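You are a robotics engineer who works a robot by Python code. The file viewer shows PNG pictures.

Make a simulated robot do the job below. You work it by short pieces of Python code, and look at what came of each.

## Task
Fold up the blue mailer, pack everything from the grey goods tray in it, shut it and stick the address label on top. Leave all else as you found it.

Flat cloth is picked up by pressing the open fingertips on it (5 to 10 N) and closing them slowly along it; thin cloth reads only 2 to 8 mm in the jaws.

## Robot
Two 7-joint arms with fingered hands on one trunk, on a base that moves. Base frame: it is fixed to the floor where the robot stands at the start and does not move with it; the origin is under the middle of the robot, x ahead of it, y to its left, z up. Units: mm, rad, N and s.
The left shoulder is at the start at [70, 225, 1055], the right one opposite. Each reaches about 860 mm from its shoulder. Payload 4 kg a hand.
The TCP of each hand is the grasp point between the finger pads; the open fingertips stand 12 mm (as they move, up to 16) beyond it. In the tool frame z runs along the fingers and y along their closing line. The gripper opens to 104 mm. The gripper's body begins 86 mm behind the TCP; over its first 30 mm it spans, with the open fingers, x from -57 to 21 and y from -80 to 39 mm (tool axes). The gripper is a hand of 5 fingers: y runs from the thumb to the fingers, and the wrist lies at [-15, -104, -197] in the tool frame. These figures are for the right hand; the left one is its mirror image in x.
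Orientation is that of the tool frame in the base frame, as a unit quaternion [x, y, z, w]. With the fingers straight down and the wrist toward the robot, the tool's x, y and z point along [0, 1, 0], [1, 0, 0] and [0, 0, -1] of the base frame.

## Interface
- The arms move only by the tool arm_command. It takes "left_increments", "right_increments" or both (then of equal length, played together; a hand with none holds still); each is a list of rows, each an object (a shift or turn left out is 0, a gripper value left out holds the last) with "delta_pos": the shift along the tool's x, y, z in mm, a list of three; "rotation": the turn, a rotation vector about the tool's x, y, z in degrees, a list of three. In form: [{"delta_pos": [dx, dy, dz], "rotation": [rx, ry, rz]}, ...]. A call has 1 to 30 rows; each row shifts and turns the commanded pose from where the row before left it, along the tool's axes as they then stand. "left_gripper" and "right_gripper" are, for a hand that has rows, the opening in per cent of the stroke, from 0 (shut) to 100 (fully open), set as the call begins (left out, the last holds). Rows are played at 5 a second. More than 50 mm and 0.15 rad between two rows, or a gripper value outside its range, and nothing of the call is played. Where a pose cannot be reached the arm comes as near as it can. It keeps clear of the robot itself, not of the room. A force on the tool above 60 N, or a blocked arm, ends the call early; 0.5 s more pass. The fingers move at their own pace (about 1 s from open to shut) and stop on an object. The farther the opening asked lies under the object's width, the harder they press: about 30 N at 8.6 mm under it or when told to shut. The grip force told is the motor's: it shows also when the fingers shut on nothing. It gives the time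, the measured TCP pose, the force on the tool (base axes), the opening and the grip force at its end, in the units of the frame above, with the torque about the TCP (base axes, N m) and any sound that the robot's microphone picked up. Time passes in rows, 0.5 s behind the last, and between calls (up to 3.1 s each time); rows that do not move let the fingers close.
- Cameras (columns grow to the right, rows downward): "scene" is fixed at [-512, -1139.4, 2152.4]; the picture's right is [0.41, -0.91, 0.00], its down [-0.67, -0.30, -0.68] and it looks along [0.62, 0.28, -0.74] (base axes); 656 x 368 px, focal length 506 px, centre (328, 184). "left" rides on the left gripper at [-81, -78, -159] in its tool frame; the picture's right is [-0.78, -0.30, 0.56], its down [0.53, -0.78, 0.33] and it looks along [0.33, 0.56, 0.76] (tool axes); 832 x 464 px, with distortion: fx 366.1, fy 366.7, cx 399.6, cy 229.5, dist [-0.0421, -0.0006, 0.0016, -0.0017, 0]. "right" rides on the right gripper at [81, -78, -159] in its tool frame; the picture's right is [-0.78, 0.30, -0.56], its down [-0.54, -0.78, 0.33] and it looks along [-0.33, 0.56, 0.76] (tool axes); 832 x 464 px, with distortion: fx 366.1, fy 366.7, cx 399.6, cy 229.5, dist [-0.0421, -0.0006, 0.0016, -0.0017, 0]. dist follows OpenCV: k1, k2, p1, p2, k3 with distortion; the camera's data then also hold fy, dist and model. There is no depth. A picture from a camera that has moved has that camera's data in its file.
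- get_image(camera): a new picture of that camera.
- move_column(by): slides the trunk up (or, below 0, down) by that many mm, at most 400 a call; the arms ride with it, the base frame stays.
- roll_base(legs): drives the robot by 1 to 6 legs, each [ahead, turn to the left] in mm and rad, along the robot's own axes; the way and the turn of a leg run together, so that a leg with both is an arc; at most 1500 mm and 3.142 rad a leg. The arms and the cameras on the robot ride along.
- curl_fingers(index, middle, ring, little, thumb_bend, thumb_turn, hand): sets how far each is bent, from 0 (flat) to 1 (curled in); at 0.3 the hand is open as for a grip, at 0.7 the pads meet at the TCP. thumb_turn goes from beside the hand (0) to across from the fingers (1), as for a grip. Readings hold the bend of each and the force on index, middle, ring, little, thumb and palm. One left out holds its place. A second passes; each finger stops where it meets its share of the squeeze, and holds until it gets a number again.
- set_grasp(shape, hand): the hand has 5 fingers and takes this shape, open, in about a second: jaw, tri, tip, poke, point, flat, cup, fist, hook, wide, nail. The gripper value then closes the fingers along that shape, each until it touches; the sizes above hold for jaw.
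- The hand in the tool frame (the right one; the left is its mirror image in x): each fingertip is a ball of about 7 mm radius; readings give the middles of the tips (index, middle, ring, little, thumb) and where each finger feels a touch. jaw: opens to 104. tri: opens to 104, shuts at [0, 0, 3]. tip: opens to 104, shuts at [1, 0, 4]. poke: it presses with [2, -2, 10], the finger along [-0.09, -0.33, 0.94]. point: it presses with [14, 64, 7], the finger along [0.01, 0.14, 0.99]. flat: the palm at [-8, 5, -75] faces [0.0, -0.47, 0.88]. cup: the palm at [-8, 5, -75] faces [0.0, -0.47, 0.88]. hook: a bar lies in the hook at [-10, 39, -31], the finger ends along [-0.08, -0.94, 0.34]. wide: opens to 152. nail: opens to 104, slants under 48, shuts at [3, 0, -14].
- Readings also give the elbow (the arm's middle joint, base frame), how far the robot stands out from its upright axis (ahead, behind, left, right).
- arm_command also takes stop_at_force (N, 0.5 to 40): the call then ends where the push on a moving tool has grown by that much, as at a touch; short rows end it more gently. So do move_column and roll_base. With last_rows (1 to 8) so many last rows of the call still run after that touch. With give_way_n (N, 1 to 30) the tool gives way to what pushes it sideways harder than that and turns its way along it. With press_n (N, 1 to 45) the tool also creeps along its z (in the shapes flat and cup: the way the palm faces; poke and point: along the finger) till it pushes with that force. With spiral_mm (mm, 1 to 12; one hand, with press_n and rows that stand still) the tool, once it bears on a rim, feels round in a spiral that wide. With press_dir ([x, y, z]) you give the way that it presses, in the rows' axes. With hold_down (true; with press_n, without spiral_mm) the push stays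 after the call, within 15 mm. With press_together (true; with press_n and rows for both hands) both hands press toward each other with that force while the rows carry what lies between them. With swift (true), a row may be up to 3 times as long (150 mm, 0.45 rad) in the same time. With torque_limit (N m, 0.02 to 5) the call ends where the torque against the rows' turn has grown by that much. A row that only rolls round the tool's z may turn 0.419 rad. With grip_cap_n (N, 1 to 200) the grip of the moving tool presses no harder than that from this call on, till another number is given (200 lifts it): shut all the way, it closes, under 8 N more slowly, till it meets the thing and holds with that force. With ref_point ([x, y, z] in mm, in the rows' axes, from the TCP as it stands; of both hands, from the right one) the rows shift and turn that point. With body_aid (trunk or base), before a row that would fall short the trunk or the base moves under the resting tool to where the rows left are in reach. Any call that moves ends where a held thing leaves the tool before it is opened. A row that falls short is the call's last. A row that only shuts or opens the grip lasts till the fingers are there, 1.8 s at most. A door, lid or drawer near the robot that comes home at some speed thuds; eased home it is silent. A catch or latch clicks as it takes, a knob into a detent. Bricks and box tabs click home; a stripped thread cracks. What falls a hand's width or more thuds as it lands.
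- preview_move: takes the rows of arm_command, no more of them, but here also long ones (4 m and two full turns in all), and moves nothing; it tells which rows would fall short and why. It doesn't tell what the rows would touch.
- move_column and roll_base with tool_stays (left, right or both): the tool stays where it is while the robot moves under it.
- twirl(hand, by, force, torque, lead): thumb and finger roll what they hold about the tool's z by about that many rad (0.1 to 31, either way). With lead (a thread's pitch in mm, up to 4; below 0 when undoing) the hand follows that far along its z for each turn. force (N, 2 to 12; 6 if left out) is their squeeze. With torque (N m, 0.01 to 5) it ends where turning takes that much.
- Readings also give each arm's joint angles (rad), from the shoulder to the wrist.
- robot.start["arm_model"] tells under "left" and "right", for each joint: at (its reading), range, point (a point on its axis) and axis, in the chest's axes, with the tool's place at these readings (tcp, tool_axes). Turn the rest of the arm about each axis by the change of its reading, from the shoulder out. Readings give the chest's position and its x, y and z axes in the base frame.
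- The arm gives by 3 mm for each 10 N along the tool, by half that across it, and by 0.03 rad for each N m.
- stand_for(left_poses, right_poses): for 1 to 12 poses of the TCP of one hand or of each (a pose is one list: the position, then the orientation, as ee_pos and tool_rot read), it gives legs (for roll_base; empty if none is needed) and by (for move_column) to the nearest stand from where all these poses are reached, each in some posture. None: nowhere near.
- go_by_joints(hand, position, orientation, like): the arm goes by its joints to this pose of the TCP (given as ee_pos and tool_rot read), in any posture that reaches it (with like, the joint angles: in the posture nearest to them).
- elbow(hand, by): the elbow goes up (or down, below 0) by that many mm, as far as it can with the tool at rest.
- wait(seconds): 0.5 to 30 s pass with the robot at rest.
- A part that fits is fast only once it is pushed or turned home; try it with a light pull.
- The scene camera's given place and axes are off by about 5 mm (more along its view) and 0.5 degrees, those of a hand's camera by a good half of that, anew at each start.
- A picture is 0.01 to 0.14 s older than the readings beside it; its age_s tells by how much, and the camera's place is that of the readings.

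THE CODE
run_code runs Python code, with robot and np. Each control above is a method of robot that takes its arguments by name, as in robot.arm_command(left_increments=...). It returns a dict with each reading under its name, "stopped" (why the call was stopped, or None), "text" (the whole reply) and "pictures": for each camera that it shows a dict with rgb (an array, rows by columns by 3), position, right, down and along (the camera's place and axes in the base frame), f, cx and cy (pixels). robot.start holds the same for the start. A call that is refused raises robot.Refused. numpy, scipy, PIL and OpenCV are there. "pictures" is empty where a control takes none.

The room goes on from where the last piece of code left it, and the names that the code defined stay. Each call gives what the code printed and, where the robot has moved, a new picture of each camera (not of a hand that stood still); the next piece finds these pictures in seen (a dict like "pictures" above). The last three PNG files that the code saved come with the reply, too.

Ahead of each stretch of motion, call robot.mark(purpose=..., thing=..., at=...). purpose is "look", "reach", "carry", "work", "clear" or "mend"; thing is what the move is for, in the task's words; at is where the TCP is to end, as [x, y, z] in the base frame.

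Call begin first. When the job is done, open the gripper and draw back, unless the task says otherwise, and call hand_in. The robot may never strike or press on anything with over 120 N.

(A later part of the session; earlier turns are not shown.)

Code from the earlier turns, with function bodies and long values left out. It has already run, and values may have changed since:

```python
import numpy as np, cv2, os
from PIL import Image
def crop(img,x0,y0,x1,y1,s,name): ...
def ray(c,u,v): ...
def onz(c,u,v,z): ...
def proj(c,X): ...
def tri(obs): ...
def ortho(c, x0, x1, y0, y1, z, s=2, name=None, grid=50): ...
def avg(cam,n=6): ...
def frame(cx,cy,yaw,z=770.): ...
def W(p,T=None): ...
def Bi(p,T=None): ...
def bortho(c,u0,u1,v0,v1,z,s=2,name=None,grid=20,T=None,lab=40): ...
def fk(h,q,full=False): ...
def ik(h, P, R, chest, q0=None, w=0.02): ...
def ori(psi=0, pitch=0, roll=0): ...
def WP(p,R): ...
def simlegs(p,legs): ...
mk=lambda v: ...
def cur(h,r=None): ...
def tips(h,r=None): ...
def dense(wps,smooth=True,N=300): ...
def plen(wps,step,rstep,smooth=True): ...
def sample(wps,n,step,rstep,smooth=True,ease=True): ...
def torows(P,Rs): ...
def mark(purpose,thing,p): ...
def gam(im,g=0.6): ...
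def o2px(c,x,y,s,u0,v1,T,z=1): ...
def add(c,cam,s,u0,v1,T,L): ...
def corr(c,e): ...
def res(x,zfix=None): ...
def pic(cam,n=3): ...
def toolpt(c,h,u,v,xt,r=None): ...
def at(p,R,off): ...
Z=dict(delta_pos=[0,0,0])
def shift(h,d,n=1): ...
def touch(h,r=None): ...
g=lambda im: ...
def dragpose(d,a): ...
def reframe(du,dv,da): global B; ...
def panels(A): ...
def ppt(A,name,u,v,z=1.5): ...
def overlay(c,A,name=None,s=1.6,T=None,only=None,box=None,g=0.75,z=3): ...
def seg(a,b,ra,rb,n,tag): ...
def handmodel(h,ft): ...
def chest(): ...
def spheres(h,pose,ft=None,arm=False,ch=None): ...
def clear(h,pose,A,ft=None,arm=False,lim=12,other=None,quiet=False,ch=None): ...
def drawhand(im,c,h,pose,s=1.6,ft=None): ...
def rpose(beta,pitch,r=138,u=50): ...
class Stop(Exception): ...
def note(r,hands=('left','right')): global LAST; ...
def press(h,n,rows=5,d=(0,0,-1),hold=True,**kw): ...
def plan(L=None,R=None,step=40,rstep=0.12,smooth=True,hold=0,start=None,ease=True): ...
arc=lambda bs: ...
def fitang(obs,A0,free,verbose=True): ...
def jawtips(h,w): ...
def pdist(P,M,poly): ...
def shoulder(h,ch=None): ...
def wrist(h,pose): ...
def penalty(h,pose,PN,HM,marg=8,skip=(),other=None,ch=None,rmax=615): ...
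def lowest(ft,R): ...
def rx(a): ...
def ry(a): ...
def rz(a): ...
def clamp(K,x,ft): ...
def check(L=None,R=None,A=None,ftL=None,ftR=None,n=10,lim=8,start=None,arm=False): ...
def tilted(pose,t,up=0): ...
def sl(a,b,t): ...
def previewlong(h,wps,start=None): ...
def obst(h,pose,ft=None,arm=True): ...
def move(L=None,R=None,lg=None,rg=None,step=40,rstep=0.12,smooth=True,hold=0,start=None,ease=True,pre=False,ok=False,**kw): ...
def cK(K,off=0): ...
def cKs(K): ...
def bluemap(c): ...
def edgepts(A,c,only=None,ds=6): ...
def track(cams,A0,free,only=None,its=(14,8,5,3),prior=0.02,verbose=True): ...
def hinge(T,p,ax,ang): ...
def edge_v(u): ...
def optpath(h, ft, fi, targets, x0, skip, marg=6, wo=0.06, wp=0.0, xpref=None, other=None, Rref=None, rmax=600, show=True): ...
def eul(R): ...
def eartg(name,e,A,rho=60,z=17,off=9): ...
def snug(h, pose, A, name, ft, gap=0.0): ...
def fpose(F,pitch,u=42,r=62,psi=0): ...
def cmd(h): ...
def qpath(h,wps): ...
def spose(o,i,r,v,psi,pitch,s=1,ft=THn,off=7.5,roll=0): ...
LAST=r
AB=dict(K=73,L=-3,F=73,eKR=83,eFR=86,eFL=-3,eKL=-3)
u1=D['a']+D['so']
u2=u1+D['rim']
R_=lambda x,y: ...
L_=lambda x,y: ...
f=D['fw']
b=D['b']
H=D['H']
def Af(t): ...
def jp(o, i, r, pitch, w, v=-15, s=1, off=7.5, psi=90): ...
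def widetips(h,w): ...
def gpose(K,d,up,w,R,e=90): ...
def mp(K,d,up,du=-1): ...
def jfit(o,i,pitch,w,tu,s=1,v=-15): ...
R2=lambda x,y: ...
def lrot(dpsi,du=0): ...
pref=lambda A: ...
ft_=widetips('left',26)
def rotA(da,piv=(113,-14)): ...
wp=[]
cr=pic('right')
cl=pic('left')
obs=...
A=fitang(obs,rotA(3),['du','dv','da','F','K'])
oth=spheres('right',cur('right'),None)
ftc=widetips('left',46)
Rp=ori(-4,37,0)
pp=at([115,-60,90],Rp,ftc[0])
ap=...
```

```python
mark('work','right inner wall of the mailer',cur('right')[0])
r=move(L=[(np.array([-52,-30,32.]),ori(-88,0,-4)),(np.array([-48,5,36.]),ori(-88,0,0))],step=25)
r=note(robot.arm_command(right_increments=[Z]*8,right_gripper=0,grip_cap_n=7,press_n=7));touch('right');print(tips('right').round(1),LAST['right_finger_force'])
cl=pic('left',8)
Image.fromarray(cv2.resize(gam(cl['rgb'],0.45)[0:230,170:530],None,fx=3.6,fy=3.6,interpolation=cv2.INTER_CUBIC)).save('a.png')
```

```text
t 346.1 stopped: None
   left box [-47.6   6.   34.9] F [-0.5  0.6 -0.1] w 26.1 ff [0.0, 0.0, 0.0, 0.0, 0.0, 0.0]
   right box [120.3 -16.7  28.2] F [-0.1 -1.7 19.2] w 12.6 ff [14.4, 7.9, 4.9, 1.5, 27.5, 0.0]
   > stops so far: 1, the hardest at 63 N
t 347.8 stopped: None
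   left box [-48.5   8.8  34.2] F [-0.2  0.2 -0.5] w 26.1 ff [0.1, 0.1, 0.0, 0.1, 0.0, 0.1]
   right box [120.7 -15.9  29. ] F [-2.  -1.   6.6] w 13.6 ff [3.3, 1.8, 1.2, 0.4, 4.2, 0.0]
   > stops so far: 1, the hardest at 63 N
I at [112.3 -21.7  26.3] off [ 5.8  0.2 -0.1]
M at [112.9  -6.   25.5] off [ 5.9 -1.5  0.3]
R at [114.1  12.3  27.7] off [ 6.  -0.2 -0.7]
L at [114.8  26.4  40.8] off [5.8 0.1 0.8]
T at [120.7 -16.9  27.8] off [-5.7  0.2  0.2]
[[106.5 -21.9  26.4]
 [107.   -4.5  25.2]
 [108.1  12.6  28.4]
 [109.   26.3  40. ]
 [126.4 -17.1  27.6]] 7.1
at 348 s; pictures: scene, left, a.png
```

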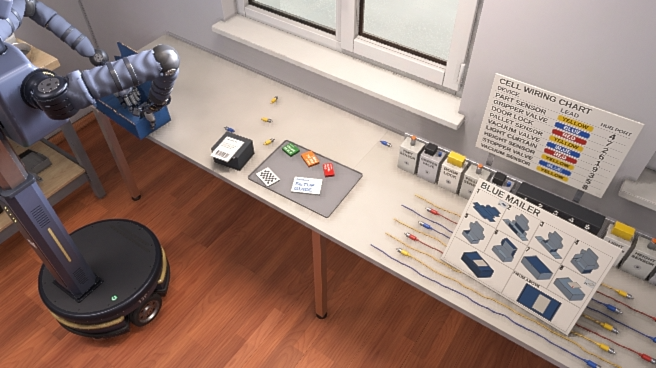

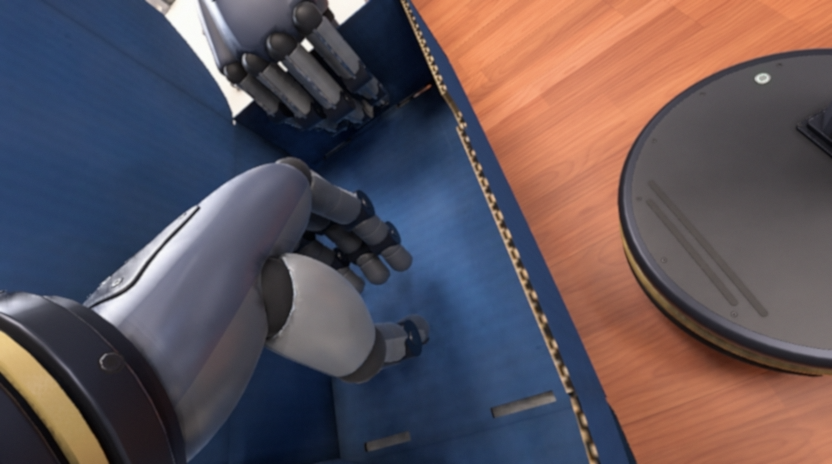

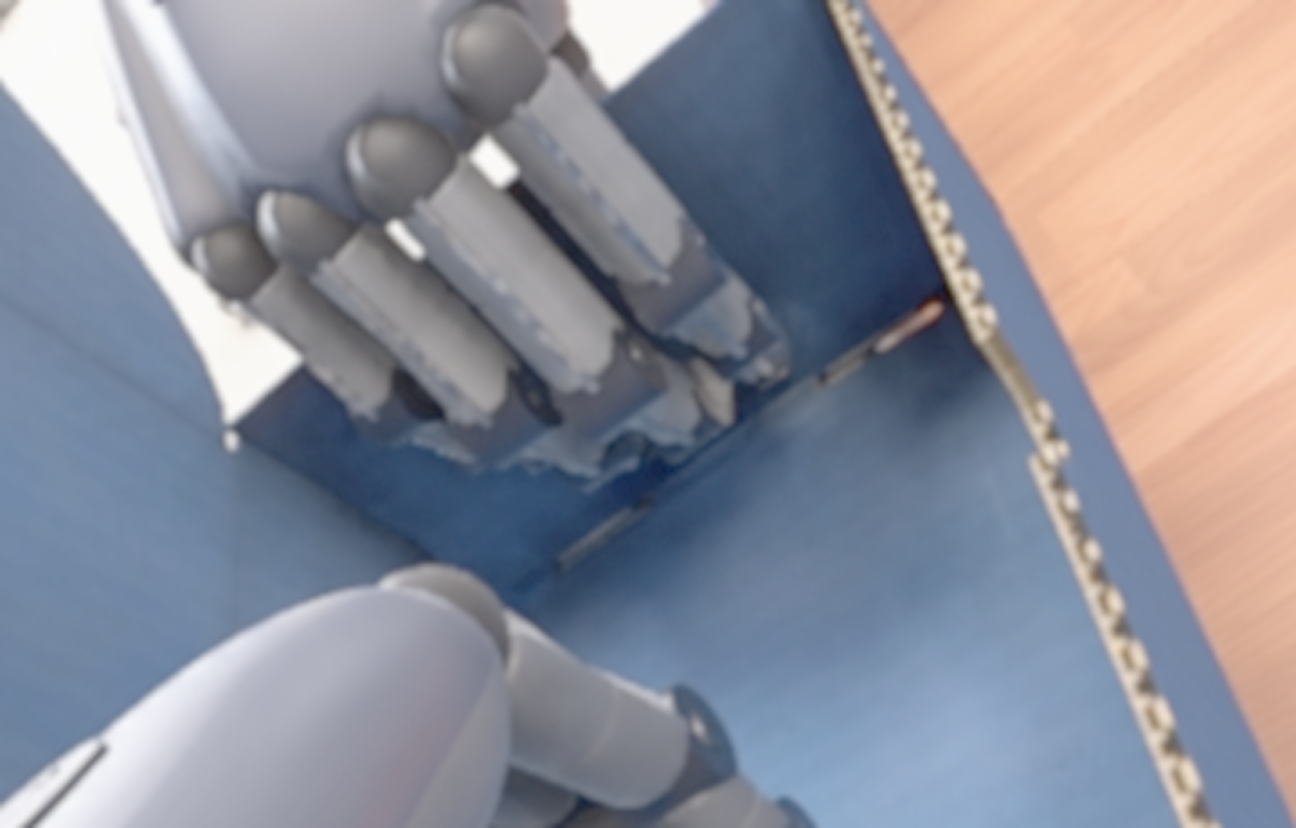

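```python
r=note(robot.arm_command(right_increments=shift('right',[-1.5,0,2],2)+[Z]*3,right_gripper=17));touch('right');print(tips('right').round(1),LAST['right_finger_force'])
cl=pic('left',8)
Image.fromarray(cv2.resize(gam(cl['rgb'],0.45)[40:190,290:470],None,fx=7,fy=7,interpolation=cv2.INTER_CUBIC)).save('a.png')
```

```text
t 349.3 stopped: None
   left box [-48.2   9.3  33.9] F [-0.2 -0.5 -0.7] w 26.1 ff [0.1, 0.0, 0.1, 0.1, 0.0, 0.1]
   right box [121.7 -17.6  27.5] F [-0.2 -0.4  0. ] w 20.4 ff [0.8, 0.6, 0.1, 0.1, 0.8, 0.0]
   > stops so far: 1, the hardest at 63 N
I at [110.  -24.5  24.3] off [ 5.2 -1.3 -0.1]
M at [111.8  -7.9  23.5] off [ 5.5 -2.4 -0.8]
T at [124.4 -18.7  26.7] off [-6.1  0.7  1. ]
[[104.8 -23.1  24.4]
 [106.3  -5.5  24.3]
 [107.   11.1  26.7]
 [108.6  25.2  38.8]
 [130.5 -19.4  25.8]] 1.0
at 349 s; pictures: scene, right, a.png
```

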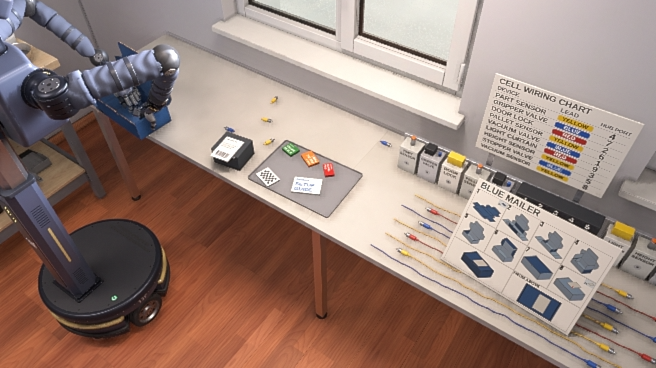

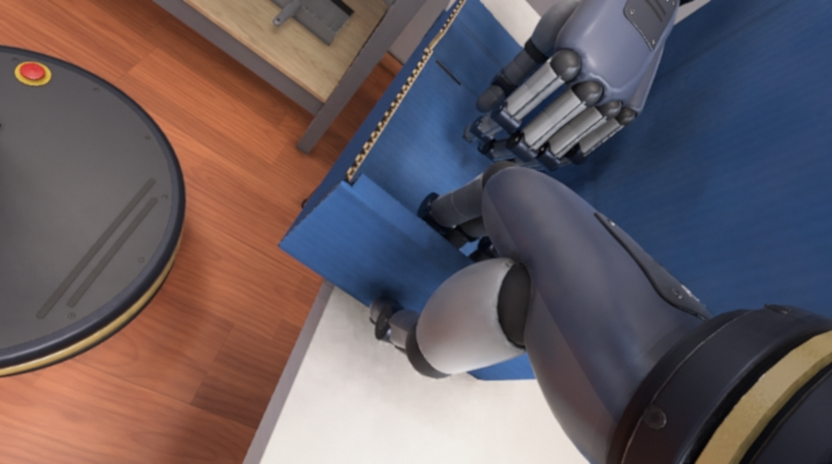

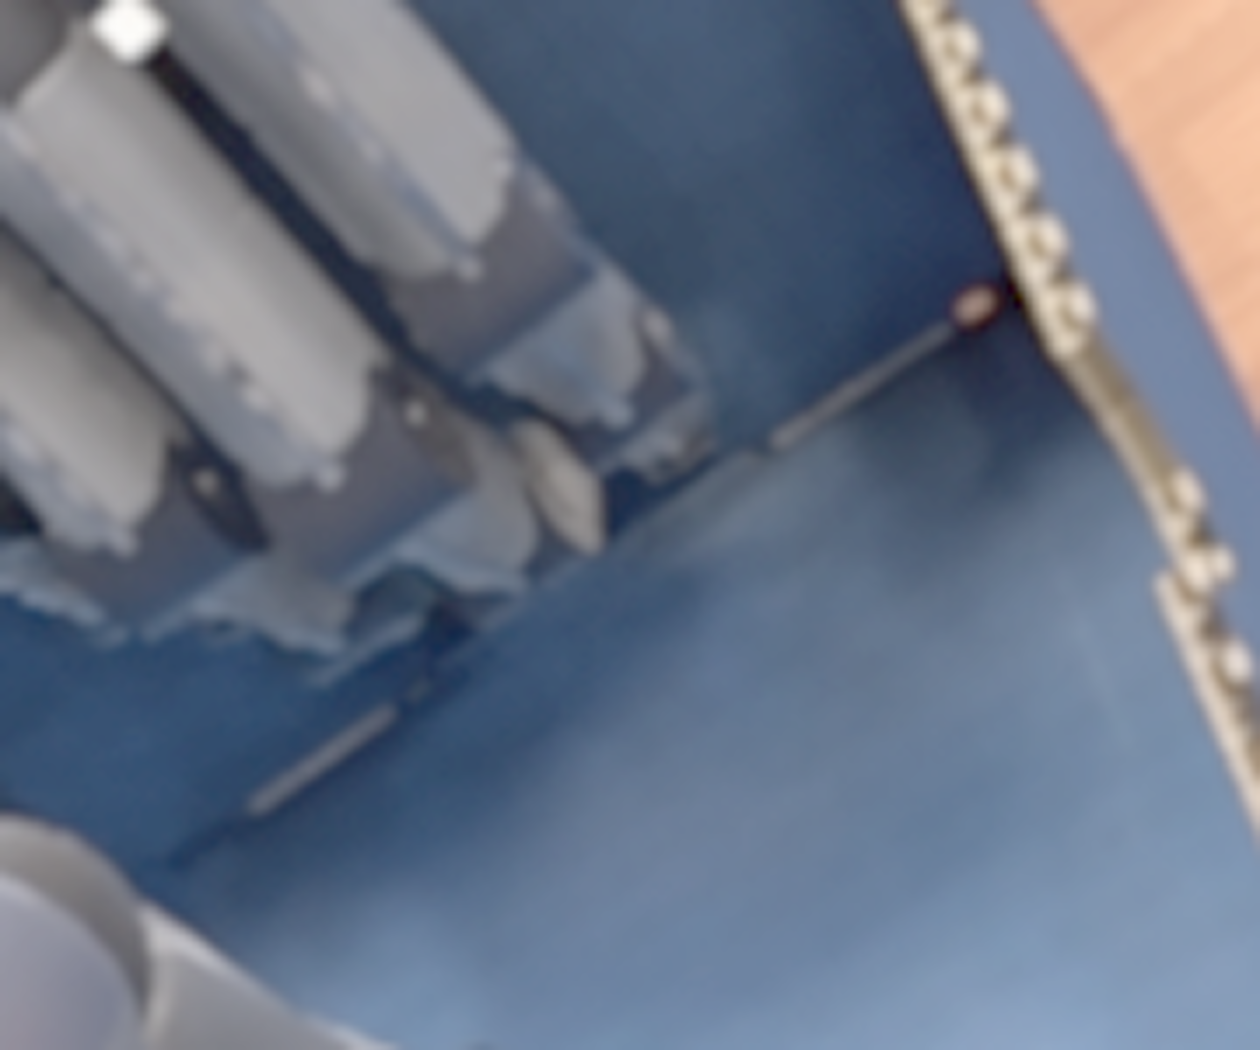

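```python
pp=at([116.5,-60,93],Rp,ftc[0])
ap=[(np.array([-42,-18,85.]),ori(-80,5,-2)),(np.array([-22,-50,122.]),ori(-58,15,-2)),(np.array([35,-85,124.]),ori(-26,28)),(pp[0]+[-14,-12,24],ori(-8,35)),pp]
check(L=ap,A=AB,ftL=ftc,n=14,lim=6)
if move(L=ap,pre=True):
    mark('reach','rim of the right side wall',pp[0])
    r=move(L=ap,lg=30,step=36);print(tips('left').round(1),LAST['left_joint angles']);touch('left');touch('right')
cr=pic('right');cl=pic('left')
overlay(cl,AB,'c.png',s=1.5);overlay(cr,AB,'b.png',s=1.5)
```

```text
14 left [109. -86.  78.] M/other:-4 I/other:1 Mtip/other:4 R/other:4 Rtip/other:5
14 rows: ['every row is in reach']
t 353.3 stopped: None
   left box [106.7 -88.3  78.1] F [-0.7 -0.3  0.4] w 44.9 ff [0.0, 0.0, 0.0, 0.0, 0.0, 0.0]
   right box [121.6 -17.6  28. ] F [-0.4  0.3  0.9] w 14.8 ff [0.0, 0.7, 0.5, 0.0, 1.0, 0.0]
   > stops so far: 1, the hardest at 63 N
[[ 114.3  -61.9   92.9]
 [  97.2  -60.6   92.3]
 [  81.4  -62.7   96. ]
 [  64.5  -67.3  106.6]
 [ 105.7 -111.4   57.2]] [0.583, 0.129, -1.876, 1.943, -0.782, -1.871, 1.602]
no touch
M at [112.9  -8.   23.2] off [ 6.2 -2.3 -0.9]
R at [114.1   9.6  27. ] off [ 5.2 -0.3  0.1]
T at [127.4 -18.1  25.4] off [-5.5 -0.1  0.3]
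at 353 s; pictures: scene, right, left, c.png, b.png
```

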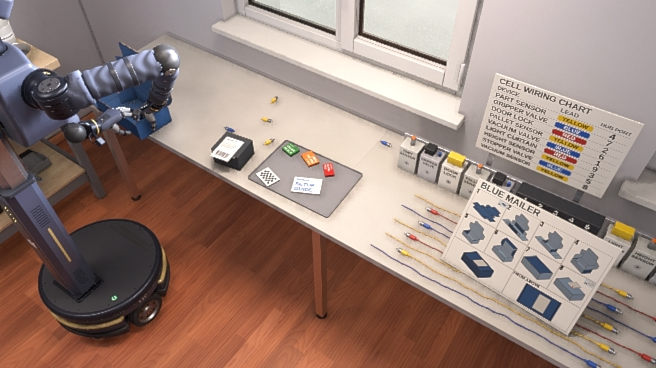

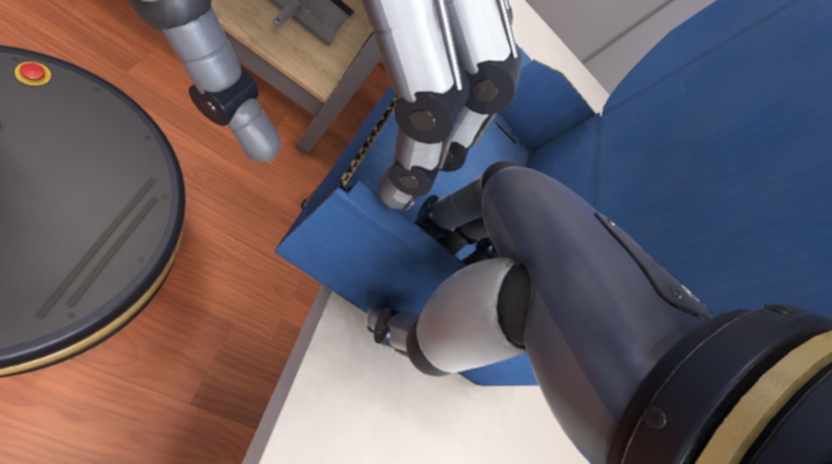

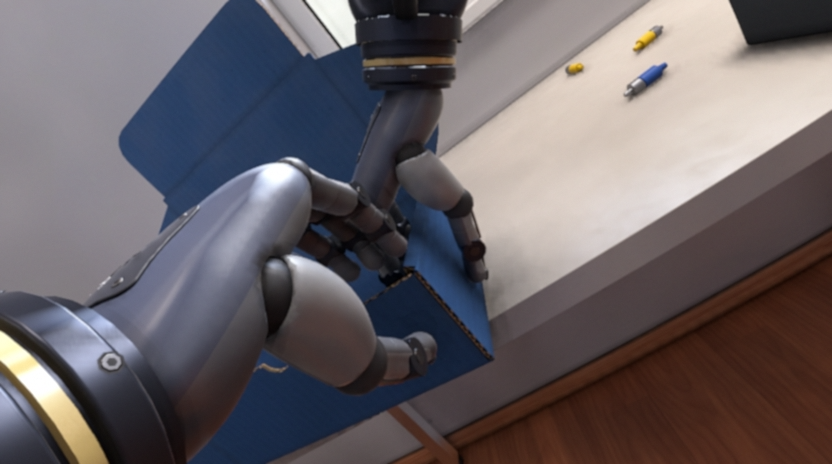

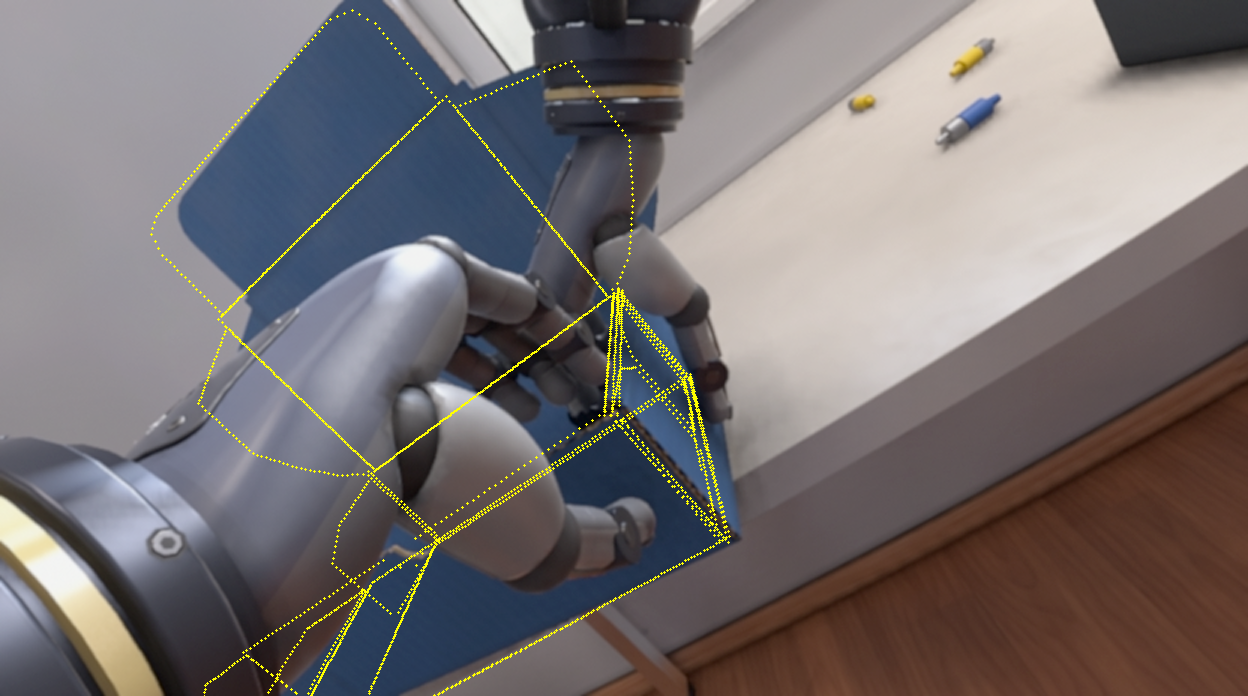

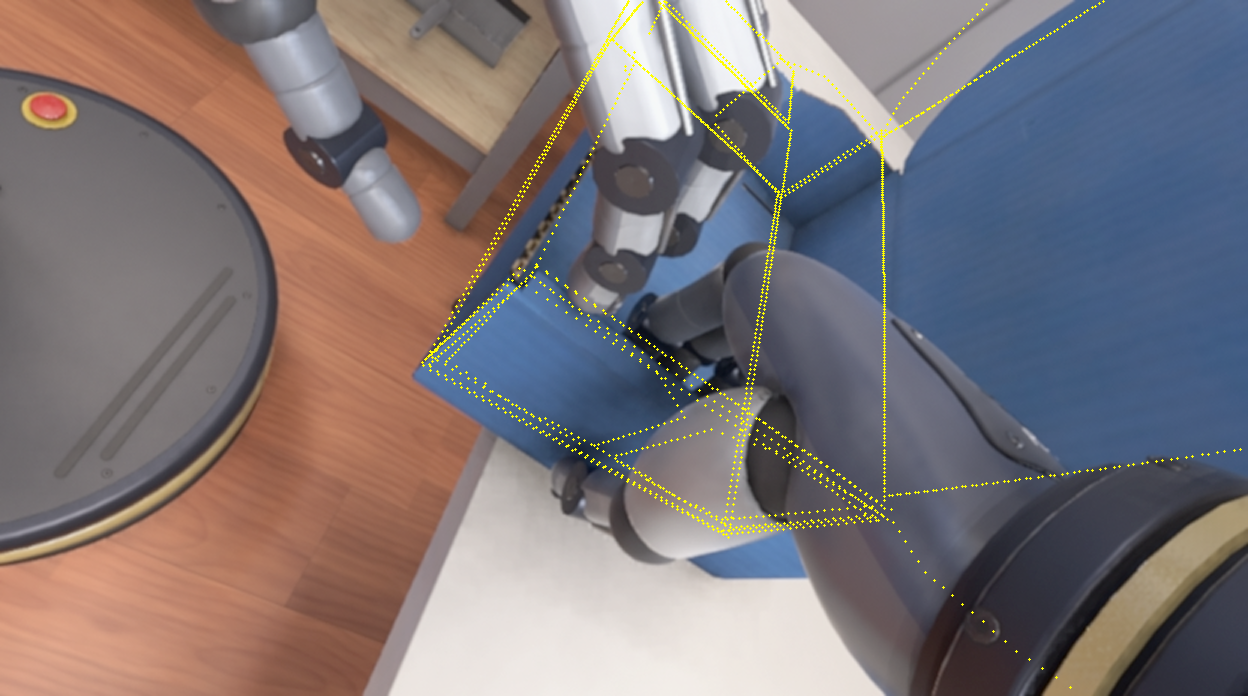

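```python
Image.fromarray(np.hstack([cv2.resize(gam(cl['rgb'],0.5)[210:370,350:510],None,fx=4.5,fy=4.5,interpolation=cv2.INTER_CUBIC),cv2.resize(gam(cr['rgb'],0.6)[120:280,270:430],None,fx=4.5,fy=4.5,interpolation=cv2.INTER_CUBIC)])).save('a.png')
obs=[(cr,('oR',119.3,-76.8,0),(275.5,251)),(cr,('K',-f,b+H,1.5),(600,116)),(cr,('oR',119.3,76.8,0),(477,385)),(cr,('oR',u1,-76.8,0),(336,187)),
     (cl,('oR',119.3,-76.8,0),(494,358)),(cl,('oR',u1,-76.8,0),(415,267)),(cl,('L',-109.3,b+H+148.6,3),(163,202)),(cl,('L',109.3,b+H+148.6,3),(309,54))]
A=fitang(obs,{**AB,'du':4,'da':-3},['du','dv','da','K','oR'])
print(ppt(A,'rR',u1+3.6,-60,0),ppt(A,'rR',u2,-60,0))
```

```text
{'du': 10.5, 'dv': 9.8, 'da': -5.3, 'K': 91.1, 'oR': 90.2} res [-1.2 -1.7  0.4 -3.  -0.1 -0.3  2.   1.1 -0.6 -0.1  0.8  0.9 -0.4 -3.2
 -0.8 -4.3]
[119.89133226 -60.60554658  79.38695723] [116.30674518 -60.27301449  79.37439089]
at 353 s; pictures: a.png
```

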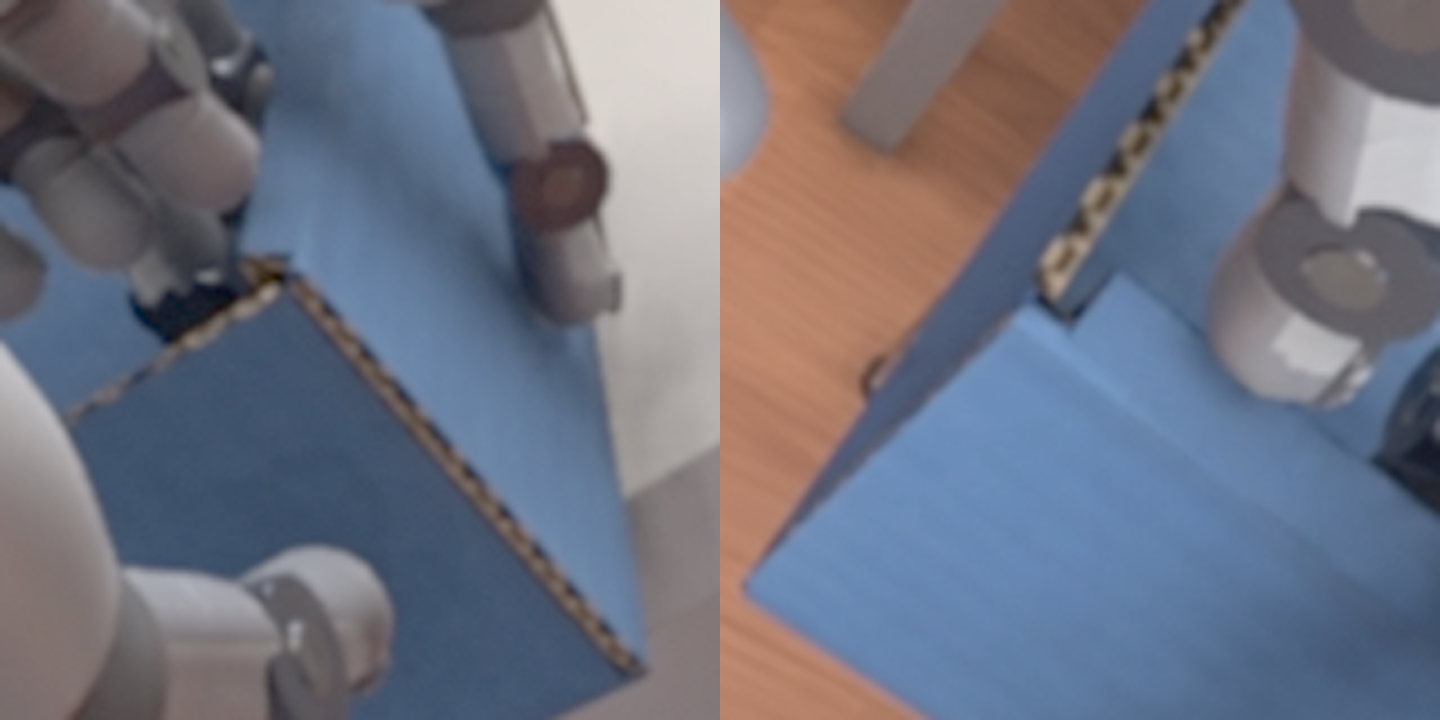

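```python
pR,RR=cur('right');pL,RL=cur('left')
mark('work','right side wall of the mailer',pR+[-3,24,0])
r=move(R=[(pR+[-4,24,0.5],ori(97,0))],L=[(pL+[4,22,2],RL)],step=7,rstep=0.04);touch('right');touch('left');print(tips('left').round(1))
cr=pic('right');cl=pic('left')
Image.fromarray(np.hstack([cv2.resize(gam(cl['rgb'],0.5)[210:370,350:510],None,fx=4.5,fy=4.5,interpolation=cv2.INTER_CUBIC),cv2.resize(gam(cr['rgb'],0.6)[120:280,270:430],None,fx=4.5,fy=4.5,interpolation=cv2.INTER_CUBIC)])).save('a.png')
A={**AB,'du':4,'dv':20,'da':1.5,'K':91}
overlay(cl,A,'c.png',s=1.5);overlay(cr,A,'b.png',s=1.5)
```

```text
t 354.6 stopped: None
   left box [112.9 -66.4  80.5] F [-0.1 -0.3  0.3] w 44.9 ff [0.0, 0.0, 0.0, 0.0, 0.0, 0.1]
   right box [117.    7.4  28.4] F [0.1 0.3 0.6] w 14.8 ff [0.3, 0.7, 0.0, 0.0, 1.5, 0.0]
   > stops so far: 1, the hardest at 63 N
I at [106.5   0.8  24.1] off [ 5.7  2.1 -0.3]
M at [106.6  15.9  23.5] off [ 6.  -1.2 -1. ]
T at [123.3   7.2  25.2] off [-5.9 -0.8 -0.2]
no touch
[[120.5 -40.   95.3]
 [103.4 -38.7  94.7]
 [ 87.5 -40.8  98.4]
 [ 70.7 -45.4 109. ]
 [111.9 -89.6  59.6]]
at 355 s; pictures: scene, right, left, a.png, c.png, b.png
```

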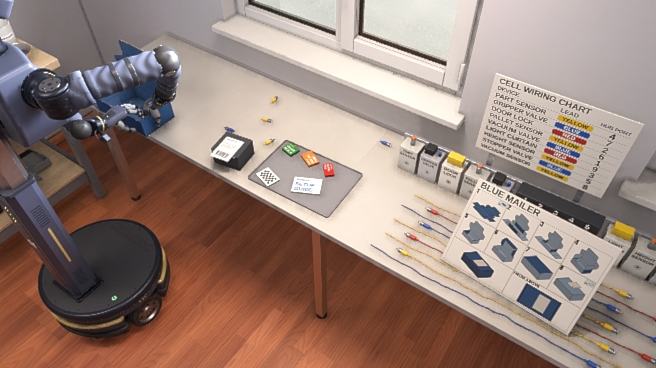

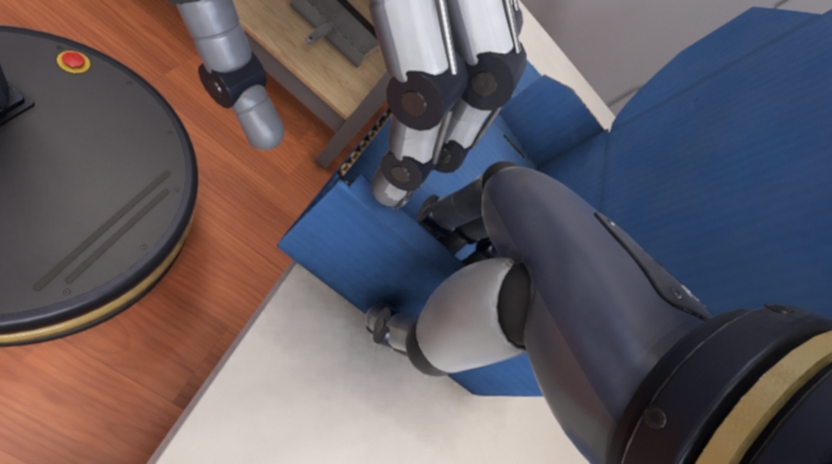

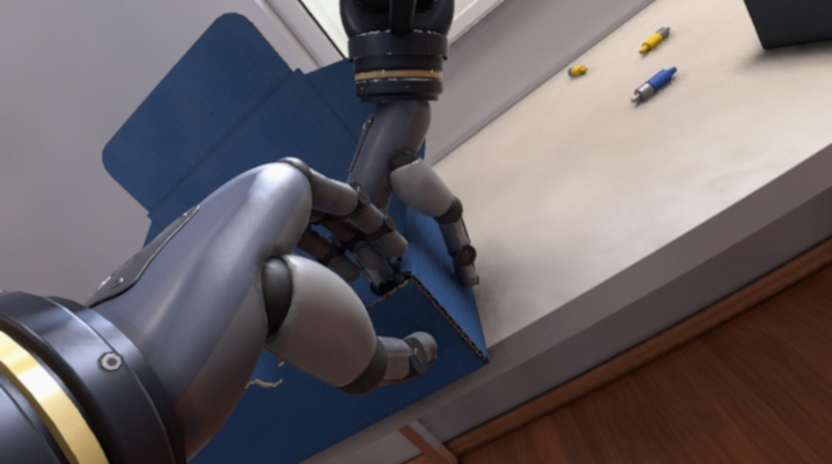

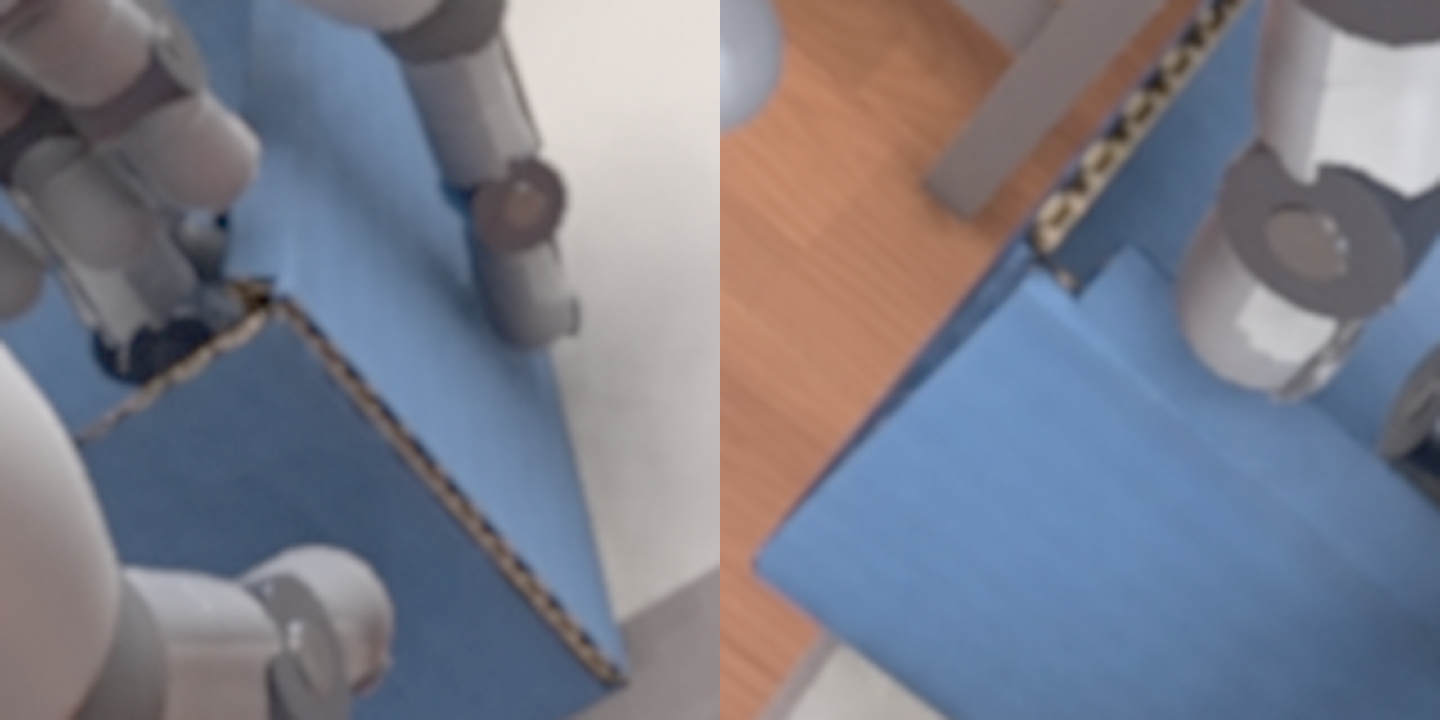

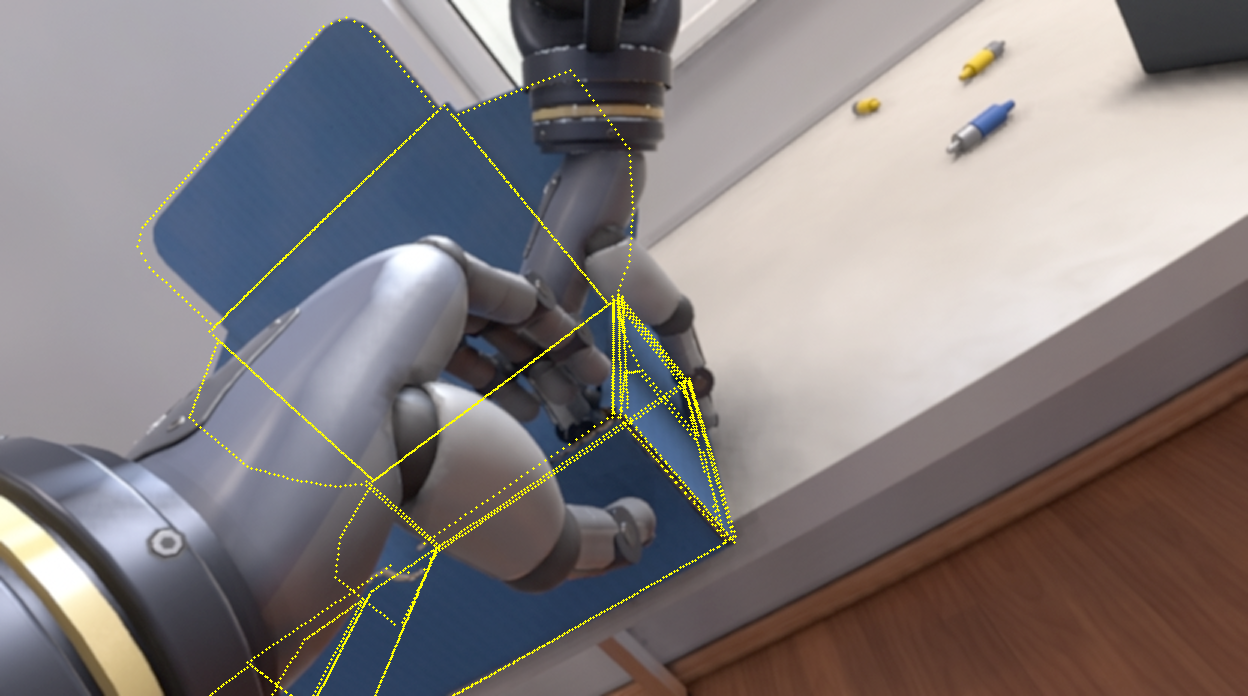

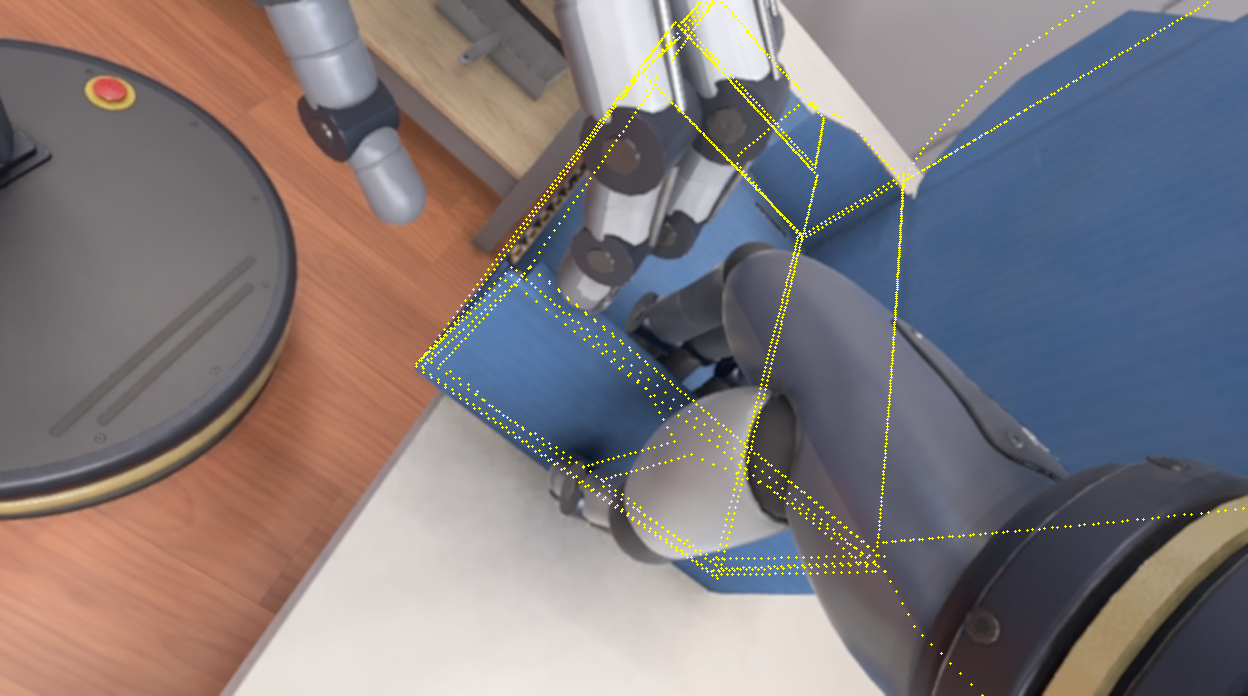

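```python
obs=[(cr,('oR',119.3,-76.8,0),(277.5,245.5)),(cr,('K',-f,b+H,1.5),(609,131)),(cr,('oR',119.3,76.8,0),(474,395)),(cr,('oR',u1,-76.8,0),(338,180.5)),
     (cl,('oR',119.3,-76.8,0),(489.5,361)),(cl,('oR',u1,-76.8,0),(412,274)),(cl,('L',-109.3,b+H+148.6,3),(147,215)),(cl,('L',109.3,b+H+148.6,3),(298,69))]
A=fitang(obs,A,['du','dv','da','K','oR'])
ridge=tri([(cl,(400,272)),(cr,(361.5,174.5))]) if False else None
tgt=ppt(A,'rR',u1+5.0,-60,0);print(tgt)
pL,RL=cur('left');ix=tips('left')[0]
p2=pL+np.array([tgt[0]-ix[0],tgt[1]-ix[1],91.5-ix[2]]);print(p2-pL)
mark('work','rim of the right side wall',p2)
r=move(L=[(p2,RL)],step=6)
r=press('left',12,rows=5,hold=True);touch('right');print(tips('left').round(1))
cr=pic('right');cl=pic('left')
Image.fromarray(np.hstack([cv2.resize(gam(cl['rgb'],0.5)[210:370,350:510],None,fx=4.5,fy=4.5,interpolation=cv2.INTER_CUBIC),cv2.resize(gam(cr['rgb'],0.6)[120:280,270:430],None,fx=4.5,fy=4.5,interpolation=cv2.INTER_CUBIC)])).save('a.png')
```

```text
{'du': 5.2, 'dv': 26.1, 'da': -1.3, 'K': 91.9, 'oR': 89.8} res [-0.5 -2.5  0.9 -2.1  0.1  0.1  2.1 -1.   0.3 -0.8  2.6 -1.   0.3  0.4
  0.6 -3.1]
[118.38226937 -36.48391242  79.41697684]
[-2.07517755  3.53442144 -3.76082177]
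t 355.1 stopped: None
   left box [110.1 -61.9  76.8] F [-0.3 -0.1 -0.6] w 44.9 ff [0.0, 0.0, 0.1, 0.0, 0.0, 0.0]
   right box [116.9   7.4  28.5] F [ 0.4 -0.2 -0.7] w 14.8 ff [0.4, 0.7, 0.0, 0.0, 1.3, 0.0]
   > stops so far: 1, the hardest at 63 N
t 356.6 stopped: None
   left box [111.9 -64.2  71.2] F [-0.1 -3.  11.3] w 47.4 ff [10.7, 0.0, 0.1, 0.0, 0.1, 0.1]
   right box [116.4   6.1  29. ] F [0.6 0.3 0.2] w 14.8 ff [0.3, 0.7, 0.0, 0.0, 1.3, 0.1]
   > stops so far: 1, the hardest at 63 N
I at [118.2 -33.2  84. ] off [-1.5  2.7 -5.1]
I at [105.7  -1.5  24.2] off [ 5.5  1.  -0.8]
M at [106.7  14.9  24.7] off [ 6.7 -0.9 -0.4]
T at [122.1   8.   26.6] off [-7.1  0.4  1. ]
[[119.7 -35.9  89.1]
 [102.2 -36.7  85.8]
 [ 86.3 -39.   89.3]
 [ 69.4 -43.7  99.8]
 [111.  -86.9  49.9]]
at 357 s; pictures: scene, left, a.png
```

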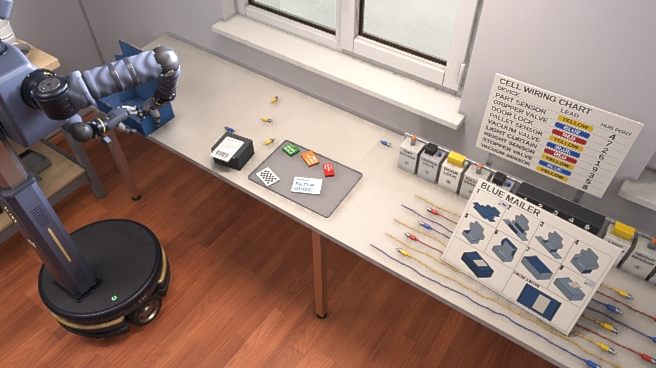

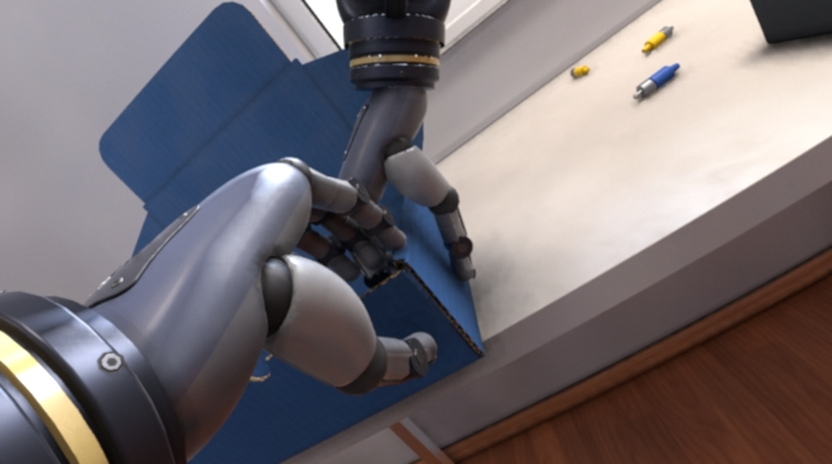

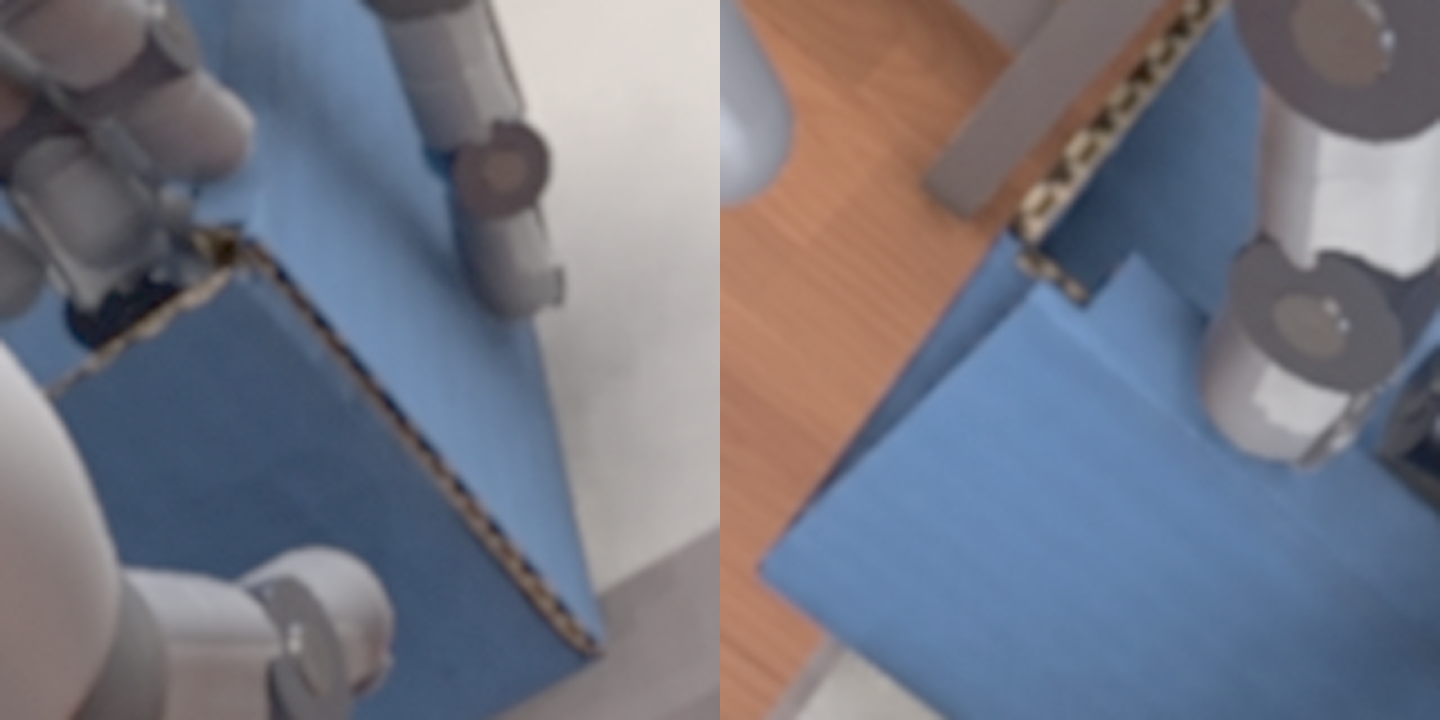

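```python
mark('work','right inner wall of the mailer',cur('right')[0]+[3,0,0])
r=note(robot.arm_command(right_increments=shift('right',[3,0,0],4)+[Z]*5,right_gripper=0,grip_cap_n=9));touch('right');touch('left');print(tips('right').round(1),LAST['right_finger_force'])
cr=pic('right');cl=pic('left')
Image.fromarray(np.hstack([cv2.resize(gam(cl['rgb'],0.5)[210:370,350:510],None,fx=4.5,fy=4.5,interpolation=cv2.INTER_CUBIC),cv2.resize(gam(cr['rgb'],0.6)[120:280,270:430],None,fx=4.5,fy=4.5,interpolation=cv2.INTER_CUBIC)])).save('a.png')
```

```text
t 358.9 stopped: None
   left box [109.9 -61.8  72.1] F [-1.5  0.6 11.7] w 46.2 ff [12.2, 0.0, 0.1, 0.0, 0.1, 0.1]
   right box [120.4   6.4  28.2] F [-1.3  0.7 -0.7] w 11.8 ff [2.4, 2.0, 1.0, 0.0, 5.3, 0.0]
   > stops so far: 1, the hardest at 63 N
I at [112.2  -0.8  25.4] off [ 5.  -0.5  0. ]
M at [112.3  15.9  25.1] off [ 5.4  0.4 -0.4]
R at [111.4  32.7  27.5] off [ 6.1  0.9 -0.2]
T at [120.9   6.1  26.2] off [-7.2 -0.2 -0.6]
I at [115.2 -30.6  83. ] off [-2.5  4.8 -5.2]
[[107.2  -0.2  25.4]
 [107.   15.4  25.5]
 [105.2  31.8  27.7]
 [103.6  47.2  40.4]
 [128.2   6.4  26.8]] 8.7
at 359 s; pictures: scene, right, a.png
```

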